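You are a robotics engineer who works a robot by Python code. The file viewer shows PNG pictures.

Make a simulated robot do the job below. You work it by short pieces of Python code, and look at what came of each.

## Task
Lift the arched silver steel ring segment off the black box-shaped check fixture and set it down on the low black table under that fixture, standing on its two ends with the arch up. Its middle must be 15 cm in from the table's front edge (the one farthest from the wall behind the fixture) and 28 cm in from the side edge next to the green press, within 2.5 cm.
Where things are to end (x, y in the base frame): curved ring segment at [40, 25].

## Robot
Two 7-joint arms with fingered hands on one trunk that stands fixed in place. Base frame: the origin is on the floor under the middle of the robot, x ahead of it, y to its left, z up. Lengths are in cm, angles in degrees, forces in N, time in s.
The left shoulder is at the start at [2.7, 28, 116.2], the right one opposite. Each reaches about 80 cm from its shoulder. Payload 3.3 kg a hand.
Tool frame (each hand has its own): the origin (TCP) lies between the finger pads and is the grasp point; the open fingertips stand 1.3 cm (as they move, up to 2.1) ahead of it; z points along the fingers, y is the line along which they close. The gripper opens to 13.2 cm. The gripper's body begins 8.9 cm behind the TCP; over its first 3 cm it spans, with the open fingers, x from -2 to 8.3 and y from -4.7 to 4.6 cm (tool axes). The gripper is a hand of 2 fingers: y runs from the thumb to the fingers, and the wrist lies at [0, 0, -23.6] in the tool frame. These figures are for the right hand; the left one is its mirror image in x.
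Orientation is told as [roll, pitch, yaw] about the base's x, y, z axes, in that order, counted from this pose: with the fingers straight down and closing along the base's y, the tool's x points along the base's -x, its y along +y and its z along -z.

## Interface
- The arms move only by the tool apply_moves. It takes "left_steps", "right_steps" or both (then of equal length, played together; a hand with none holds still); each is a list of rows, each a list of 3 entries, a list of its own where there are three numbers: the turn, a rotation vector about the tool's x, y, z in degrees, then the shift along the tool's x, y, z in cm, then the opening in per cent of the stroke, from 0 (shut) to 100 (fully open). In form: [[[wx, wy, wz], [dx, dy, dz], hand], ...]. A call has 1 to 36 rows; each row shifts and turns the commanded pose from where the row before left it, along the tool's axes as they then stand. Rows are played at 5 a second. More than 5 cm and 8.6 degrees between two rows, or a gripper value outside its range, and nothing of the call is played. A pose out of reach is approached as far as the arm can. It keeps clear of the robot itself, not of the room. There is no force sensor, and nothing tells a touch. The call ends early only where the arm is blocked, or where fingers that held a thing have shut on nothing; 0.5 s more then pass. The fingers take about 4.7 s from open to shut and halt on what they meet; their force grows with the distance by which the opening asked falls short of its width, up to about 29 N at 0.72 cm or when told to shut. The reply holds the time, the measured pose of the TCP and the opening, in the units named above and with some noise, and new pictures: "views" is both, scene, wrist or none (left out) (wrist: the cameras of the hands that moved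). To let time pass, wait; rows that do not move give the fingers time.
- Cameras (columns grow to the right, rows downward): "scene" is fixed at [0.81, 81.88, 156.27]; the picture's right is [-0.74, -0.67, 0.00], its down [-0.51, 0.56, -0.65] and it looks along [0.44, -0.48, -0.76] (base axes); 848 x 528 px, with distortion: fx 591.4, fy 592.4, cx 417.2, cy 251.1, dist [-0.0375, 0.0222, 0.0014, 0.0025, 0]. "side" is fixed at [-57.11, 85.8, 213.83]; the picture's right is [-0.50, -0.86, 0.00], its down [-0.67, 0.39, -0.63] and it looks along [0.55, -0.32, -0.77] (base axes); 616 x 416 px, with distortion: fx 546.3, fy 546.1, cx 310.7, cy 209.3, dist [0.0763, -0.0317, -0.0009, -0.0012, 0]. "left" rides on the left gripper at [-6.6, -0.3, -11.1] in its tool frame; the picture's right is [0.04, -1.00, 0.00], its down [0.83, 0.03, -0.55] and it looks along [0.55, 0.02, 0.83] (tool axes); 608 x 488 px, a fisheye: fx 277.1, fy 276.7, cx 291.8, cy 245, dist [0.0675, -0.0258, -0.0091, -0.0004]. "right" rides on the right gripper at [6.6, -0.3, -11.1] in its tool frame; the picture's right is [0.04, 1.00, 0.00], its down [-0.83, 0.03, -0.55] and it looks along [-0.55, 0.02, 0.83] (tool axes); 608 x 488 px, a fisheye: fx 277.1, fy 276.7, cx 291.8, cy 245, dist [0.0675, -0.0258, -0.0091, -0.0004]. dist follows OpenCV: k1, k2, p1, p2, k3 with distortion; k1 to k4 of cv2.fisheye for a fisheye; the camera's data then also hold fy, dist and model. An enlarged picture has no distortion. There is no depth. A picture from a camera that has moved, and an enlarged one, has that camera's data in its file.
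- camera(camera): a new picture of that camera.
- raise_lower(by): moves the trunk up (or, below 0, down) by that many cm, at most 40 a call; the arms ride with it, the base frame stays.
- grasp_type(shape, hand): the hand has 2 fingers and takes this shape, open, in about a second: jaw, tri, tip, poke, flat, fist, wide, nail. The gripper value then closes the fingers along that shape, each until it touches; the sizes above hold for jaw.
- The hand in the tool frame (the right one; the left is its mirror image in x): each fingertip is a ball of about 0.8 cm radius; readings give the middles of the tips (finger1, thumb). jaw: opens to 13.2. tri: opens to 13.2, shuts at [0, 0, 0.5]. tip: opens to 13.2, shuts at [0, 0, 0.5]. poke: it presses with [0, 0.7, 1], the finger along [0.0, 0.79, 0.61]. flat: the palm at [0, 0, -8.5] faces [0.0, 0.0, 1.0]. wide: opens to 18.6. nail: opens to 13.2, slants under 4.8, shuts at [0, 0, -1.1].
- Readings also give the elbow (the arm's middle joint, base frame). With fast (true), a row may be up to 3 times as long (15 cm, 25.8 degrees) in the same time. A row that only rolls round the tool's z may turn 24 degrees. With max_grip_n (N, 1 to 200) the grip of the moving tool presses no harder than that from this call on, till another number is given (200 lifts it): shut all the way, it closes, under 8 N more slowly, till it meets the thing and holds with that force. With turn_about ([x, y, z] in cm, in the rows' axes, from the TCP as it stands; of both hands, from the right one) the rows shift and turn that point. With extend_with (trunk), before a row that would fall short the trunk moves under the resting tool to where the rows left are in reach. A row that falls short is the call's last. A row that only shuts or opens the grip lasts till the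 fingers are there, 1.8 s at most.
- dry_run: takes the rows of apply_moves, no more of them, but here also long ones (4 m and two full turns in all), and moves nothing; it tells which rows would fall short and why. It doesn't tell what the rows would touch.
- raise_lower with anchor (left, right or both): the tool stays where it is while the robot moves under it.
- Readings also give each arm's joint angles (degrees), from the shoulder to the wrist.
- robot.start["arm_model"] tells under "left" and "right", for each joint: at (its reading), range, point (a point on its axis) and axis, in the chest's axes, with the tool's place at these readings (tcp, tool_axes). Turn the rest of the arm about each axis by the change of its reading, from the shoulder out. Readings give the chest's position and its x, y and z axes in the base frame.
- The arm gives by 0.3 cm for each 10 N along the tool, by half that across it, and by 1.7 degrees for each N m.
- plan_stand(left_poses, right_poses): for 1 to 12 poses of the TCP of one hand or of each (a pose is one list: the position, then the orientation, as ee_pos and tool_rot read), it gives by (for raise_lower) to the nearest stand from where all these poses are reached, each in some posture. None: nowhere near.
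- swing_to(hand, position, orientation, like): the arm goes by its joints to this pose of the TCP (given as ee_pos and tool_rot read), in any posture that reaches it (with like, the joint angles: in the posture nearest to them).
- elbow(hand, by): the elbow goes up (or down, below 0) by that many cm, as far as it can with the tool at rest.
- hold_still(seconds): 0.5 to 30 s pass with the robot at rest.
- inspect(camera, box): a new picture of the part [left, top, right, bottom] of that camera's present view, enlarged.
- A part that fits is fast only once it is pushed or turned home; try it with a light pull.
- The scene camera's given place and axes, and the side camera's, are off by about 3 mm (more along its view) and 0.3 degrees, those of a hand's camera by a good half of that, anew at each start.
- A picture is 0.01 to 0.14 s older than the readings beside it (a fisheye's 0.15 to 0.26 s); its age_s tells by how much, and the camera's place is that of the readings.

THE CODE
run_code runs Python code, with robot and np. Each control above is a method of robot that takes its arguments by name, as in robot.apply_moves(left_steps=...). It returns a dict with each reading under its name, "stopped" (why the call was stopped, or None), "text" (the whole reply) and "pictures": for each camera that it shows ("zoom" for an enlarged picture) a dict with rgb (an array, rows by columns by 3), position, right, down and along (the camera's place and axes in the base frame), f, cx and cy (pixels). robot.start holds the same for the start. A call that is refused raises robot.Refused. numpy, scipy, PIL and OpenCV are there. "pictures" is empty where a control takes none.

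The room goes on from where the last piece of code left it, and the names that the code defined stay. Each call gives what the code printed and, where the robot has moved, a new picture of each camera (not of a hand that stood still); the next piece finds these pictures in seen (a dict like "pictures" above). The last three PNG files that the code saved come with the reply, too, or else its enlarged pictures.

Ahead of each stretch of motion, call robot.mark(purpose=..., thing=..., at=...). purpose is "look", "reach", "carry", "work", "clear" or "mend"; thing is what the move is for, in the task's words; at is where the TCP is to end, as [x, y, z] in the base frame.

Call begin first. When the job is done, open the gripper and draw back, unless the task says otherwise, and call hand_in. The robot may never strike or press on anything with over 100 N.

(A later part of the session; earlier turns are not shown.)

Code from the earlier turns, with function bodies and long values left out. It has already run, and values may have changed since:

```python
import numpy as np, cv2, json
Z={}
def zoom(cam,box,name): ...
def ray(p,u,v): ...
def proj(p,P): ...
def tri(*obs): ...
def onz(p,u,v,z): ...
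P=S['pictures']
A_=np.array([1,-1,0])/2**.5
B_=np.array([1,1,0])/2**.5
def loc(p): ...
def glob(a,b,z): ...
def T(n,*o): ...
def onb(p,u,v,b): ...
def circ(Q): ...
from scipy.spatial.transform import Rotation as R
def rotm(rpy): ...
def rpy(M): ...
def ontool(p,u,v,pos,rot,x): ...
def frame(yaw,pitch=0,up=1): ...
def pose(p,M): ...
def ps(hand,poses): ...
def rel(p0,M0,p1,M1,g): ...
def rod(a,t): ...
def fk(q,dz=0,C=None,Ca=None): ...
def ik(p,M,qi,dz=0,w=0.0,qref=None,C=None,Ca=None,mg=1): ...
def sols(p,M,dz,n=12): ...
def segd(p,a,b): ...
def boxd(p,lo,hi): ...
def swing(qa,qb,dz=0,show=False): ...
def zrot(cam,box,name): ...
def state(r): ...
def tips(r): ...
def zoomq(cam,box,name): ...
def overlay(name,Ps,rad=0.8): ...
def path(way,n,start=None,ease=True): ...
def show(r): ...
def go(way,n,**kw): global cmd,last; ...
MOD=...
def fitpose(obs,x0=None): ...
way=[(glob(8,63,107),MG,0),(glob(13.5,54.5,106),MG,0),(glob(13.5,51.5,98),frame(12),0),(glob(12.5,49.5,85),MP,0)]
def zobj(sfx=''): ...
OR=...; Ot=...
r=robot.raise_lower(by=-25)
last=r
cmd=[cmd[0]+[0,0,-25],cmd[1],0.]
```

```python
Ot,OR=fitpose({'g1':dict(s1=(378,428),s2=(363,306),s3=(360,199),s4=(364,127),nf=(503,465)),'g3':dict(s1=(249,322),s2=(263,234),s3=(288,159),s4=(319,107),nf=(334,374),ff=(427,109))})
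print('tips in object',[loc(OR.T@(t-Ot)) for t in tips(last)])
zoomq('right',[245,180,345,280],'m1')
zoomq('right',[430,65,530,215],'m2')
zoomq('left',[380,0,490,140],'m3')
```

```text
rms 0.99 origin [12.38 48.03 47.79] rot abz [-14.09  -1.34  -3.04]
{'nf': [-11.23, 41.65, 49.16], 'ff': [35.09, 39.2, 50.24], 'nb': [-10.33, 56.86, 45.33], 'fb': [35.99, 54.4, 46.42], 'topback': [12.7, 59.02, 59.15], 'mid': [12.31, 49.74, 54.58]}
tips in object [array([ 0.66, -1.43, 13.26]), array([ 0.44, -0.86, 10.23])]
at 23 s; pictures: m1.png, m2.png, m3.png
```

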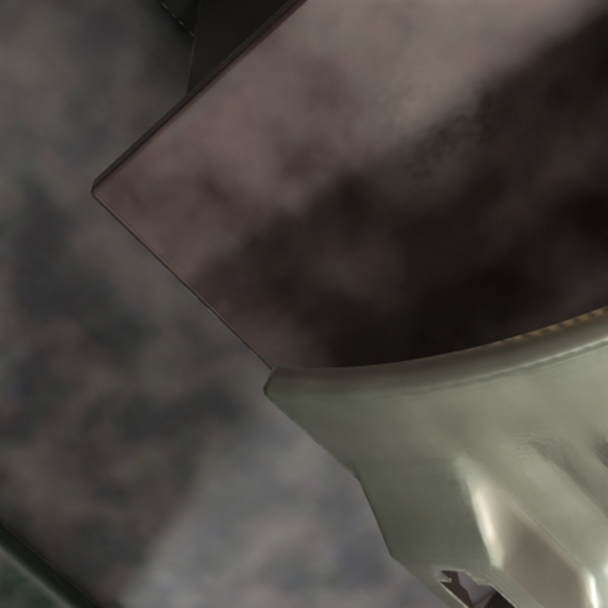

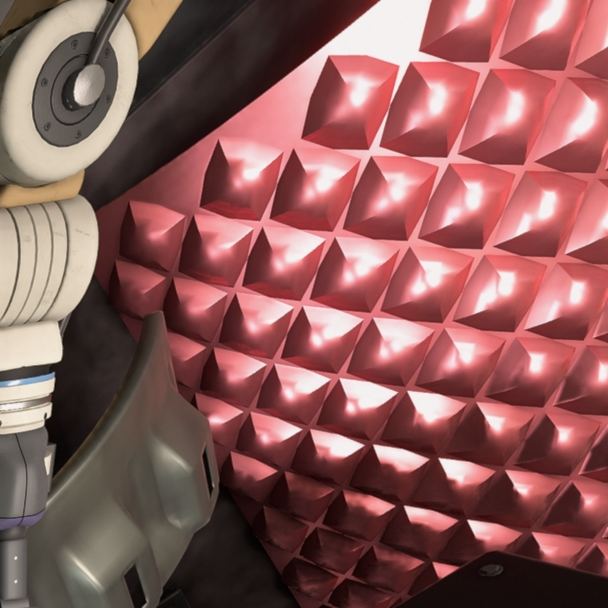

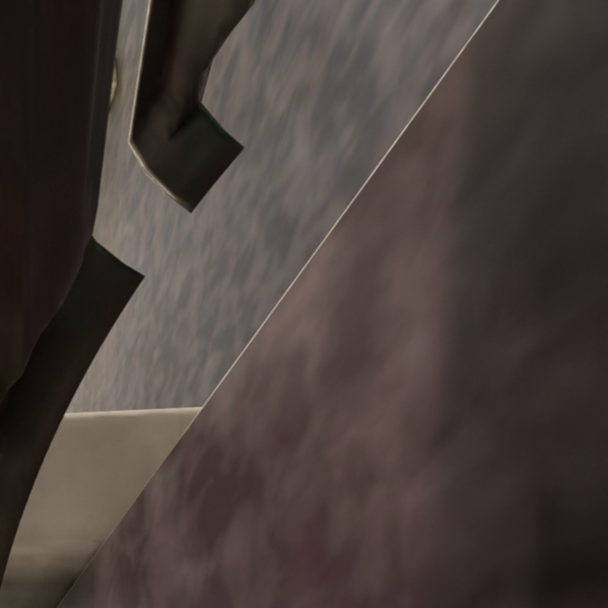

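```python
def ona(p,u,v,a):
    o,d=ray(p,u,v); return loc(o+d*(a-o@A_)/(d@A_))
T('tc',(Z['t1'],529,56),(Z['t2'],459,91),(Z['t3'],80,401),(Z['m1'],93,192))
for uv in ((497,2),(202,407),(60,603)): print(ona(Z['m3'],*uv,38.4))
for z in (38,38.5,39): print(z,loc(onz(Z['t1'],529,56,z)),loc(onz(Z['m1'],93,192,z)),loc(onz(Z['t3'],80,401,z)),'red',[loc(onz(Z['m2'],*uv,z)).tolist() for uv in ((100,285),(137,340),(228,493),(298,605))])
print('back corner',loc(tri((Z['g1'],347,484),(Z['g3'],222,358))[0]), loc(OR.T@(tri((Z['g1'],347,484),(Z['g3'],222,358))[0]-Ot)))
o,d=ray(Z['m3'],243,148);o=OR.T@(o-Ot);d=OR.T@d;print('back foot in obj',loc(o+d*(7.85-o@B_)/(d@B_)))
for yaw in (13,10,7):
  for b in (45.6,):
    w=[(glob(11.9,48.2,54),frame((yaw+10)/2),0),(glob(11.7,b,51.7),frame(yaw),0)]
    rows,end,_=path(w,12)
    print(yaw,b,robot.dry_run(left_steps=rows)['text'].split('\n')[0])
    for nm,w2 in dict(level=[(glob(11.7,b-9,51.2),frame(yaw-15),45)],tilt=[(glob(11.7,b-4,51.2),frame(yaw-4,10),45),(glob(11.7,b-9,51.7),frame(yaw-6,25),45)],tilt2=[(glob(9,b-4,51.2),frame(yaw-6,10),45),(glob(7,b-9,51.7),frame(yaw-15,25),45)]).items():
        rows2,_,_=path(w2,10,start=end)
        print('    ',nm,robot.dry_run(left_steps=rows+rows2)['text'].split('\n')[0])
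```

```text
tc (array([49.79, -4.62, 38.96]), [0.09, 0.15, 0.08, 0.1]) [38.47 31.94 38.96]
[38.4  53.71 38.84]
[38.4  70.19 38.92]
[38.4  98.81 38.98]
38 [39.32 31.63 38.  ] [38.88 32.17 38.  ] [38.69 32.01 38.  ] red [[-14.28, 41.42, 38.0], [-14.77, 47.67, 38.0], [-15.48, 66.73, 38.0], [-16.36, 83.65, 38.0]]
38.5 [38.92 31.75 38.5 ] [38.72 32.07 38.5 ] [38.56 31.93 38.5 ] red [[-14.04, 41.25, 38.5], [-14.54, 47.46, 38.5], [-15.24, 66.38, 38.5], [-16.11, 83.18, 38.5]]
39 [38.51 31.86 39.  ] [38.56 31.98 39.  ] [38.42 31.85 39.  ] red [[-13.81, 41.09, 39.0], [-14.3, 47.26, 39.0], [-15.0, 66.02, 39.0], [-15.86, 82.7, 39.0]]
back corner [-11.5   57.04  46.75] [-24.35   7.62   1.43]
back foot in obj [22.22  7.85  0.4 ]
13 45.6 every row is in reach
     level left hand would fall short: row 14, 15, 16, 17, 18, 19, 20, 21, 22 (row 14: the arm would meet the robot's body; short by 0.7 cm and 1.0 degrees; no clear posture reaches the last pose from here; it does with the tool turned by [1.0, 15.0, 0.0] degrees about the base axes; with extend_with the robot looks for a place from which the rows are in reach)
     tilt left hand would fall short: row 13, 14, 15, 16, 17, 18, 19, 20, 21, 22 (row 13: the arm would meet the robot's body; short by 0.4 cm and 1.0 degrees; the last pose is in reach with the trunk moved by 5.0 cm; with extend_with the robot looks for a place from which the rows are in reach)
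     tilt2 left hand would fall short: row 13, 14, 15, 16, 17, 18, 19, 20, 21, 22 (row 13: the arm would meet the robot's body; short by 0.3 cm and 1.0 degrees; another posture of the arm reaches the last pose; with extend_with the robot looks for a place from which the rows are in reach)
10 45.6 every row is in reach
     level left hand would fall short: row 19, 20, 21, 22 (row 19: the arm would meet the robot's body; short by 0.7 cm and 1.0 degrees; no clear posture reaches the last pose from here; it does with the tool turned by [1.0, 15.0, 0.0] degrees about the base axes; with extend_with the robot looks for a place from which the rows are in reach)
     tilt left hand would fall short: row 16, 17, 18, 19, 20, 21, 22 (row 16: the arm would meet the robot's body; short by 1.2 cm and 3.0 degrees; another posture of the arm reaches the last pose; with extend_with the robot looks for a place from which the rows are in reach)
     tilt2 every row is in reach
7 45.6 every row is in reach
     level every row is in reach
     tilt every row is in reach
     tilt2 every row is in reach
at 23 s; pictures: scene, side
```

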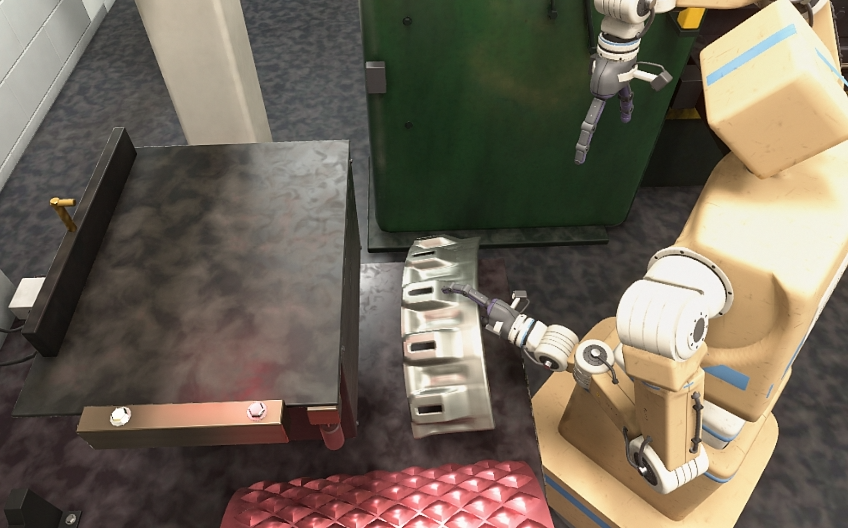

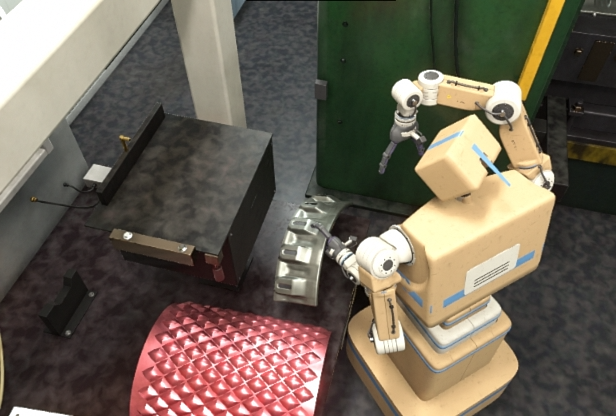

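```python
MP=frame(9)
w=[(glob(11.6,48.6,55.0),MP,0),(glob(11.5,48.1,53.0),MP,0),(glob(11.45,46.7,52.35),MP,0),(glob(11.4,45.2,51.65),MP,0)]
rows,end,poses=path(w,16)
w2=[(glob(9,41.5,51.2),frame(1,8),45),(glob(6.5,36,51.7),frame(-10,22),45)]
rows2,_,_=path(w2,10,start=end)
d=robot.dry_run(left_steps=rows+rows2)['text'];print(d)
if 'fall short' not in d:
    robot.mark(purpose='carry',thing='arched silver steel ring segment',at=[float(x) for x in end[0].round(1)])
    go(w,16)
    zobj();zoomq('right',[410,65,510,215],'m2')
```

```text
every row is in reach
left fingertips at the last pose, as now bent (base frame): [[30.9, 20.7, 52.4], [29.5, 20.9, 49.6]]
t 26.5 stopped None loc [11.3  45.09 51.72] rot [90.5, 0.6, -80.9] w 1.85 [[0.0, 1.02, 0.51], [-0.01, -2.07, 0.42]] q [-17.1, 0.4, -24.0, 95.2, 33.1, 24.3, 1.6] elbow [-5.47, 26.84, 64.06] chest [4.27, 0.04, 91.33]
["left joints allow a turn about the tool's z of: [130.0, -80.0]"]
at 26 s; pictures: scene, left, side, g1.png, g3.png, m2.png
```

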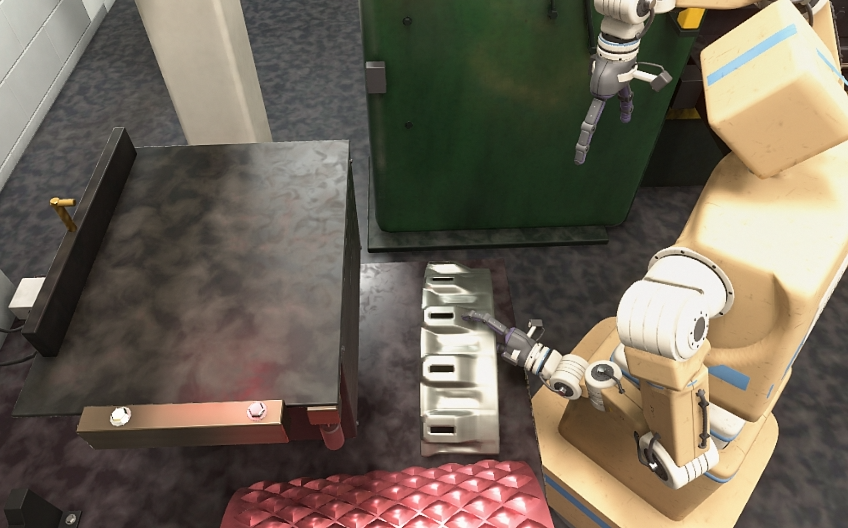

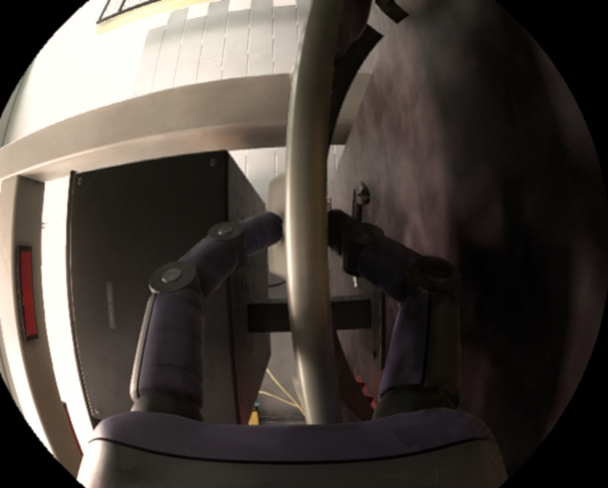

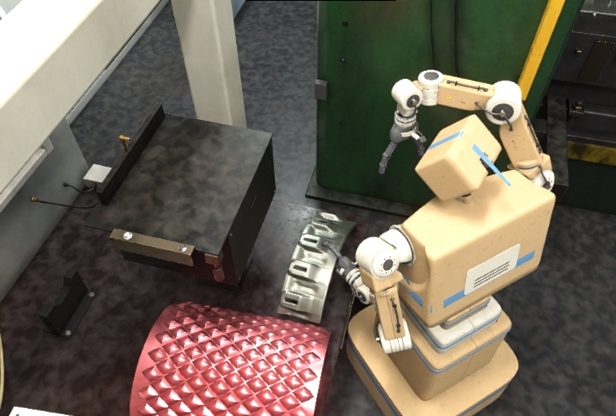

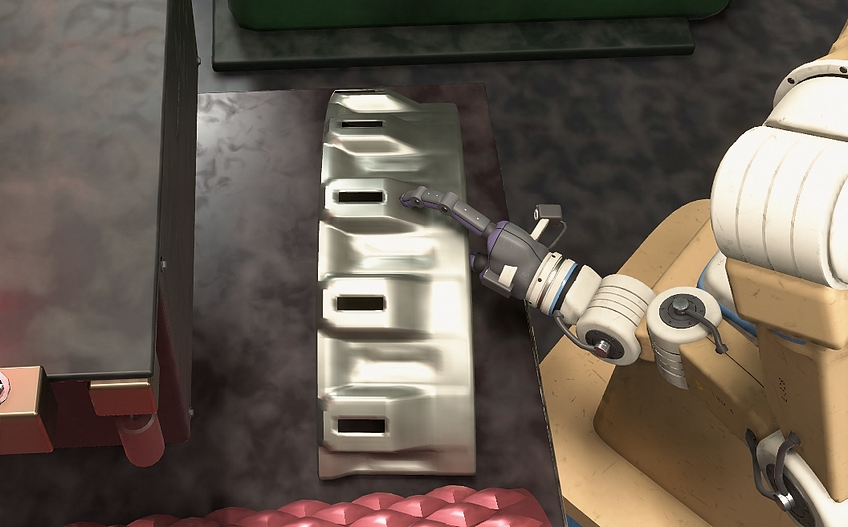

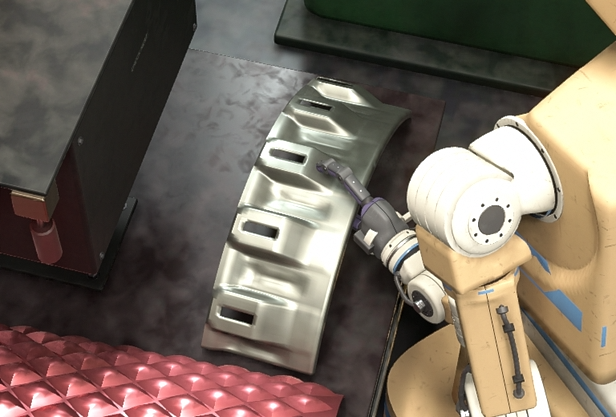

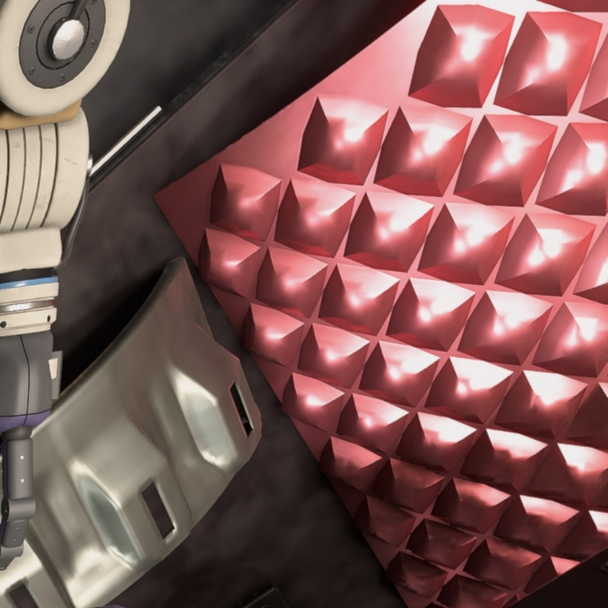

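```python
Ot,OR=fitpose({'g1':dict(s1=(362,426),s2=(361,303),s3=(361,197),s4=(362,124),nf=(475,473)),'g3':dict(s1=(236,315),s2=(260,229),s3=(287,156),s4=(316,105),nf=(312,374),ff=(410,116)),'m2':dict(s1=(242,409),s2=(158,510))})
print('centre',Ot,'from front',loc(Ot)[1]-31.94,'from side',38.47-loc(Ot)[0])
print('red corner',loc(onz(Z['m2'],154,196,39)))
```

```text
rms 1.21 origin [11.33 46.15 38.97] rot abz [-3.35  0.31 -4.49]
{'nf': [-12.41, 40.15, 39.55], 'ff': [33.84, 36.52, 39.3], 'nb': [-11.19, 55.78, 38.64], 'fb': [35.07, 52.14, 38.38], 'topback': [12.08, 54.8, 52.18], 'mid': [11.4, 46.55, 45.96]}
centre [40.64 24.62 38.97] from front 14.209999999999997 from side 27.14
red corner [-13.57  35.6   39.  ]
at 26 s; pictures: none, as the robot has not moved
```

```python
r1,e1,_=path([(glob(11.35,44.6,51.2),MP,0)],2)
r2=[[[0,0,0],[0,0,0],g] for g in (18,26,34,42)]
e2=[e1[0],e1[1],42.]
w3=[(glob(9.3,41,51.2),frame(1,8),55),(glob(7,36.3,52.3),frame(-9,22),55),(glob(7,34.5,57),frame(-15,25),55),(glob(8,34.5,66),frame(-20,20),55)]
r3,e3,ps3=path(w3,16,start=e2)
d=robot.dry_run(left_steps=r1+r2+r3)['text'];print(d)
def rimclear(p,M,half=4.4):
    out=[]
    for s in (1,-1):
        t=p+M@np.array([0,s*half,0.5]);ang=np.radians(np.linspace(-50,50,101))
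        Rz=R.from_euler('z',-4.5,degrees=True).as_matrix()
        rim=np.array([Ot+Rz@glob(30.6*np.sin(a),-7.6,30.6*np.cos(a)-19) for a in ang])
        out.append(round(np.linalg.norm(rim-t,axis=1).min()-1.4,1))
    return out
print([rimclear(p,M) for p,M in ps3])
```

```text
left hand would fall short: row 17, 18, 19, 20, 21, 22 (row 17: joint 4 at its end (1 is at the shoulder); short by 1.2 cm and 1.0 degrees; the last pose is in reach with the trunk moved by 10.0 cm; with extend_with the robot looks for a place from which the rows are in reach)
left fingertips at the last pose, as now bent (base frame): [[30.8, 18.4, 66.7], [29.7, 18.8, 63.9]]
[[np.float64(6.5), np.float64(5.7)], [np.float64(6.0), np.float64(5.0)], [np.float64(5.3), np.float64(4.1)], [np.float64(4.6), np.float64(3.2)], [np.float64(4.0), np.float64(2.3)], [np.float64(3.8), np.float64(1.9)], [np.float64(4.1), np.float64(2.3)], [np.float64(5.2), np.float64(2.8)], [np.float64(7.6), np.float64(3.6)], [np.float64(9.9), np.float64(4.6)], [np.float64(11.8), np.float64(5.8)], [np.float64(13.6), np.float64(7.1)], [np.float64(15.3), np.float64(8.4)], [np.float64(16.6), np.float64(9.5)], [np.float64(17.6), np.float64(10.3)], [np.float64(18.3), np.float64(10.8)]]
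at 26 s; pictures: scene, side
```

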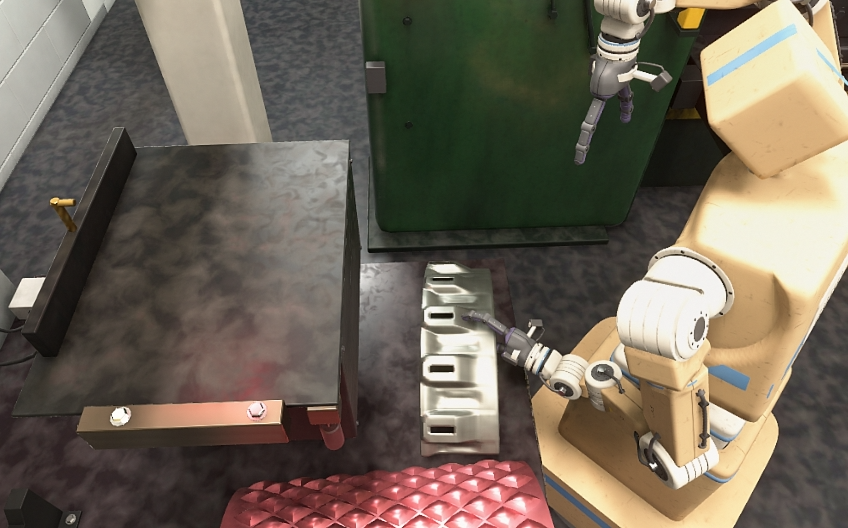

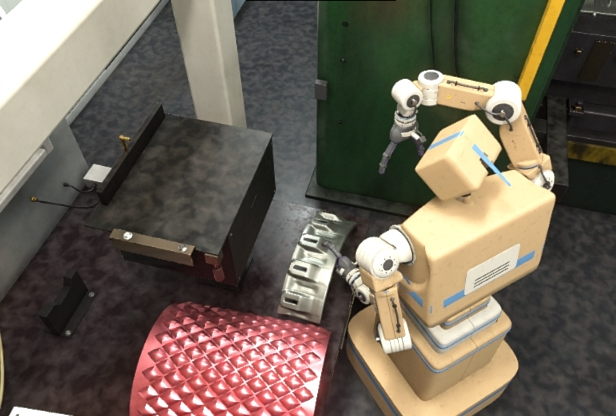

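```python
w3=[(glob(9.3,41,51.2),frame(1,8),55),(glob(6.5,34.8,52.0),frame(-14,22),70)]
r3,e3,ps3=path(w3,10,start=e2)
d=robot.dry_run(left_steps=r1+r2+r3)['text'];print(d)
if 'fall short' not in d:
    robot.mark(purpose='clear',thing='arched silver steel ring segment',at=[float(x) for x in e3[0].round(1)])
    r=robot.apply_moves(left_steps=r1+r2+r3);last=r;cmd=e3;show(r)
    zobj();zoomq('right',[410,65,510,215],'m2');print([loc(t) for t in tips(last)])
```

```text
every row is in reach
left fingertips at the last pose, as now bent (base frame): [[30.0, 19.8, 52.7], [28.8, 20.1, 49.9]]
t 32.3 stopped None loc [ 6.65 34.77 51.98] rot [68.0, 0.3, -103.9] w 9.08 [[0.0, 5.38, 0.49], [0.04, -5.46, 0.54]] q [-38.1, 22.6, -27.9, 126.7, 22.2, -4.4, -1.7] elbow [-13.13, 37.82, 71.28] chest [4.23, 0.08, 91.33]
[array([ 8.78, 36.02, 56.78]), array([ 5.3 , 34.03, 46.72])]
at 32 s; pictures: scene, left, side, g1.png, g3.png, m2.png
```

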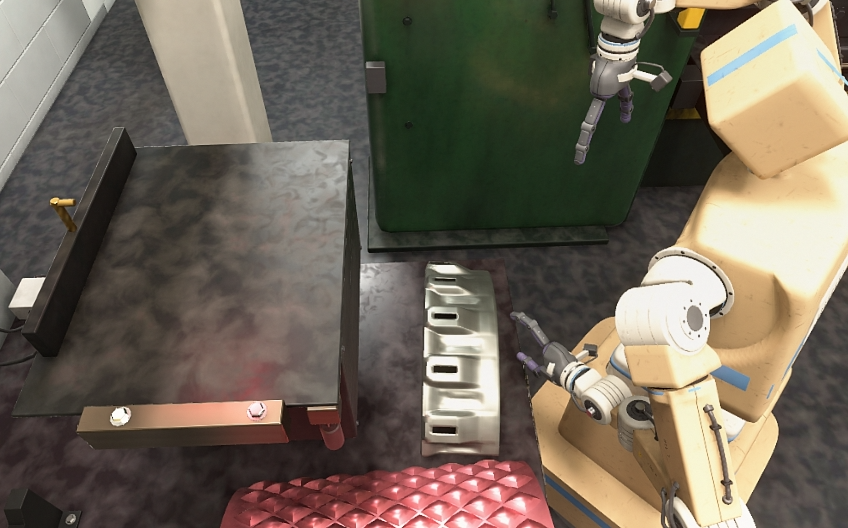

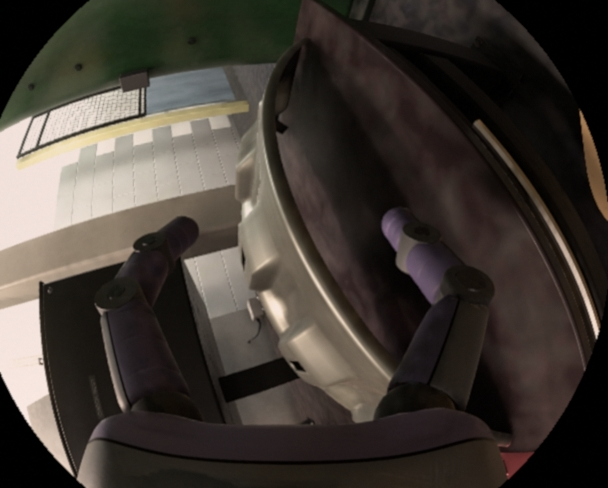

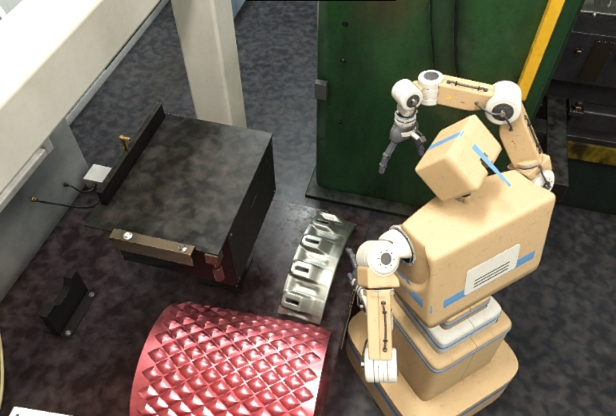

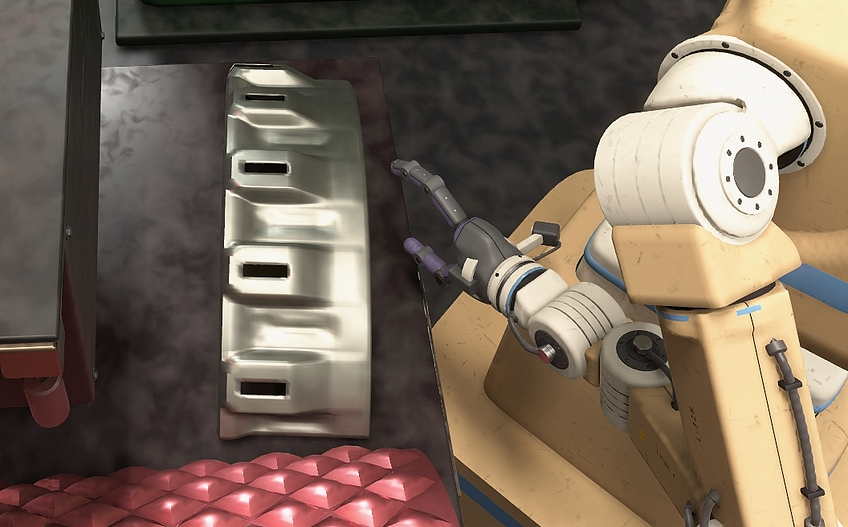

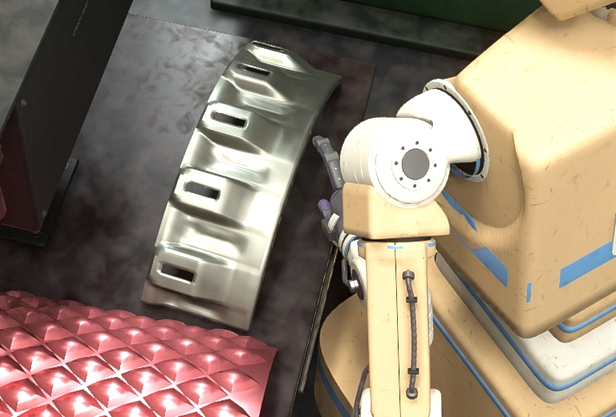

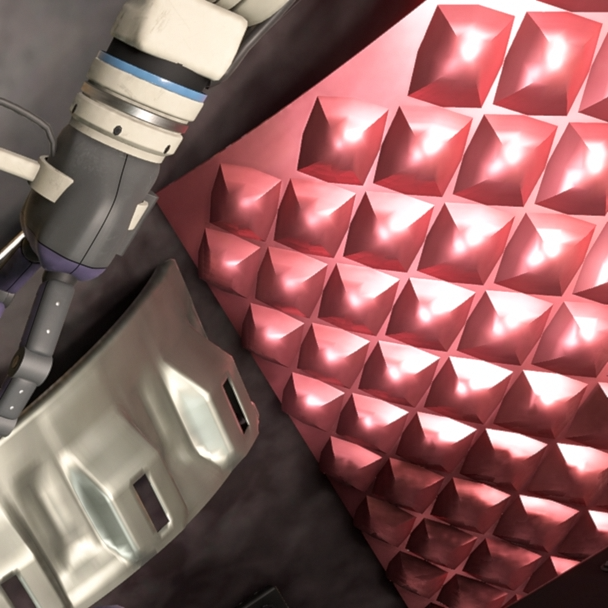

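```python
Ot,OR=fitpose({'g1':dict(s1=(264,388),s2=(266,271),s3=(266,168),s4=(265,97),nf=(368,436)),'g3':dict(s1=(178,272),s2=(201,190),s3=(228,119),s4=(256,70),nf=(247,331),ff=(339,80)),'m2':dict(s1=(236,405),s2=(151,502))})
print('centre',Ot,'from front',loc(Ot)[1]-31.94,'from side',38.47-loc(Ot)[0])
if np.linalg.norm(Ot[:2]-[40,25])<1.5:
    robot.mark(purpose='clear',thing='arched silver steel ring segment',at=[float(x) for x in (cmd[0]+[0,0,22]).round(1)])
    r=robot.raise_lower(by=22);last=r;print(r['text'])
    zoomq('scene',[380,240,560,480],'g1');zoomq('side',[255,190,385,340],'g3')
    for n in ('g1','g3'): overlay(n,[OR@v+Ot for v in MOD.values()],0.4)
```

```text
rms 1.29 origin [11.51 46.33 38.5 ] rot abz [ 0.78 -0.06 -4.08]
{'nf': [-12.19, 40.16, 38.36], 'ff': [34.09, 36.85, 38.41], 'nb': [-11.07, 55.82, 38.58], 'fb': [35.21, 52.51, 38.63], 'topback': [12.04, 54.03, 52.3], 'mid': [11.49, 46.24, 45.49]}
centre [40.9  24.63 38.5 ] from front 14.389999999999997 from side 26.96
time: 35.4
left_ee_pos: [29.15, 20.04, 73.94]
left_tool_rot: [67.9, 0.2, -104.0]
left_gripper_width: 9.08
left_shape: jaw
left_fingertips: [[0.0, 5.38, 0.49], [0.04, -5.46, 0.54]]
left_joint angles: [-41.8, 19.9, -24.3, 125.0, 17.4, -8.7, 0.0]
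left_elbow: [-14.83, 37.22, 91.67]
right_ee_pos: [30.95, 2.42, 114.96]
right_tool_rot: [0.0, 6.5, 0.0]
right_gripper_width: 13.19
right_shape: jaw
right_fingertips: [[0.01, 7.44, 0.55], [-0.02, -7.36, 0.43]]
right_joint angles: [160.8, -18.6, -131.3, 65.5, -21.1, 90.4, 120.2]
right_elbow: [14.65, -16.44, 137.57]
trunk travel left (down, up): [-41.4, 34.7]
chest position: [1.01, 0.17, 113.21]
chest axes: [[0.9989, -0.0001, -0.0474], [0.0, 1.0, -0.0014], [0.0474, 0.0014, 0.9989]]
at 35 s; pictures: scene, right, left, side, g1.png, g3.png
```

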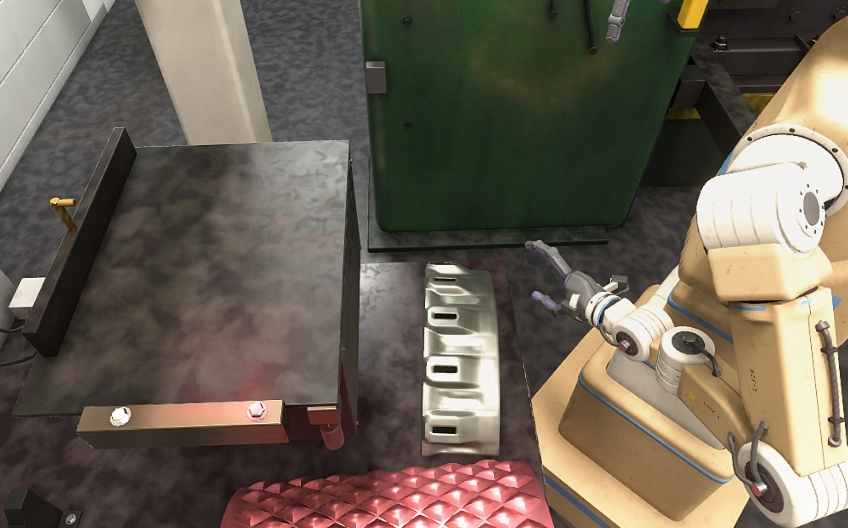

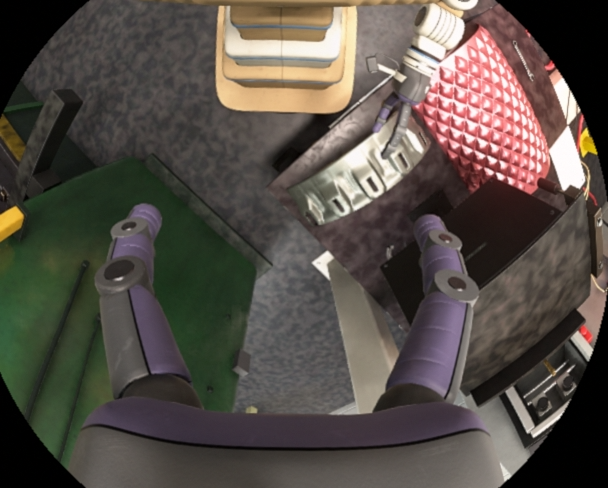

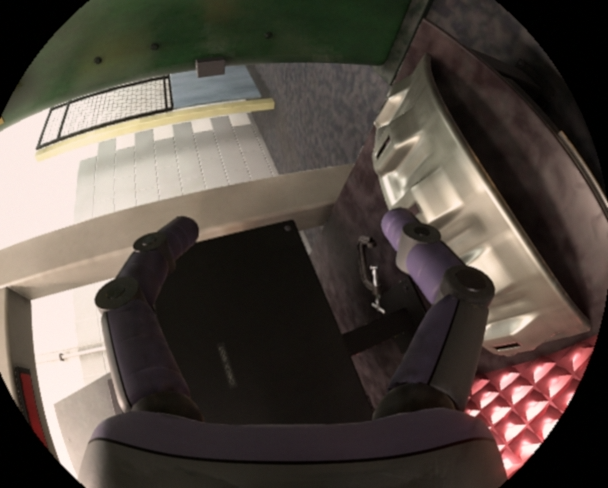

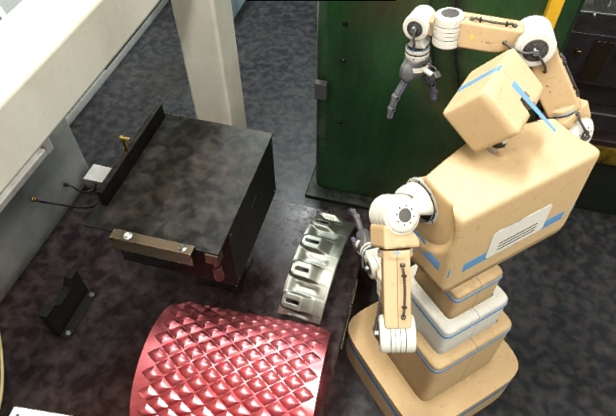

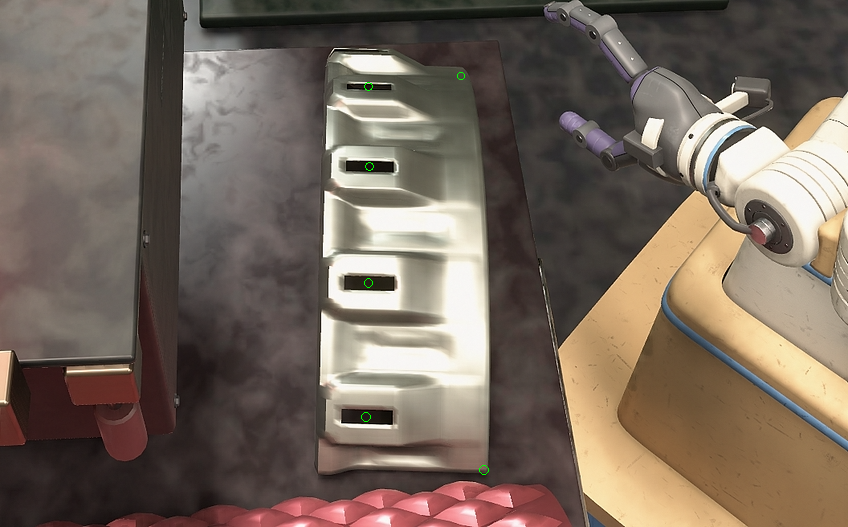

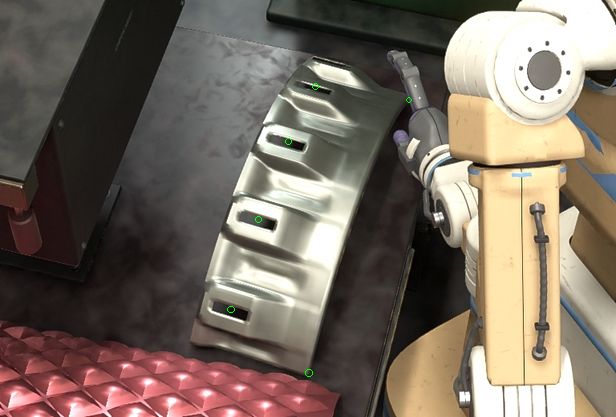

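Request:
hand_in()

```text
Handed in.
```

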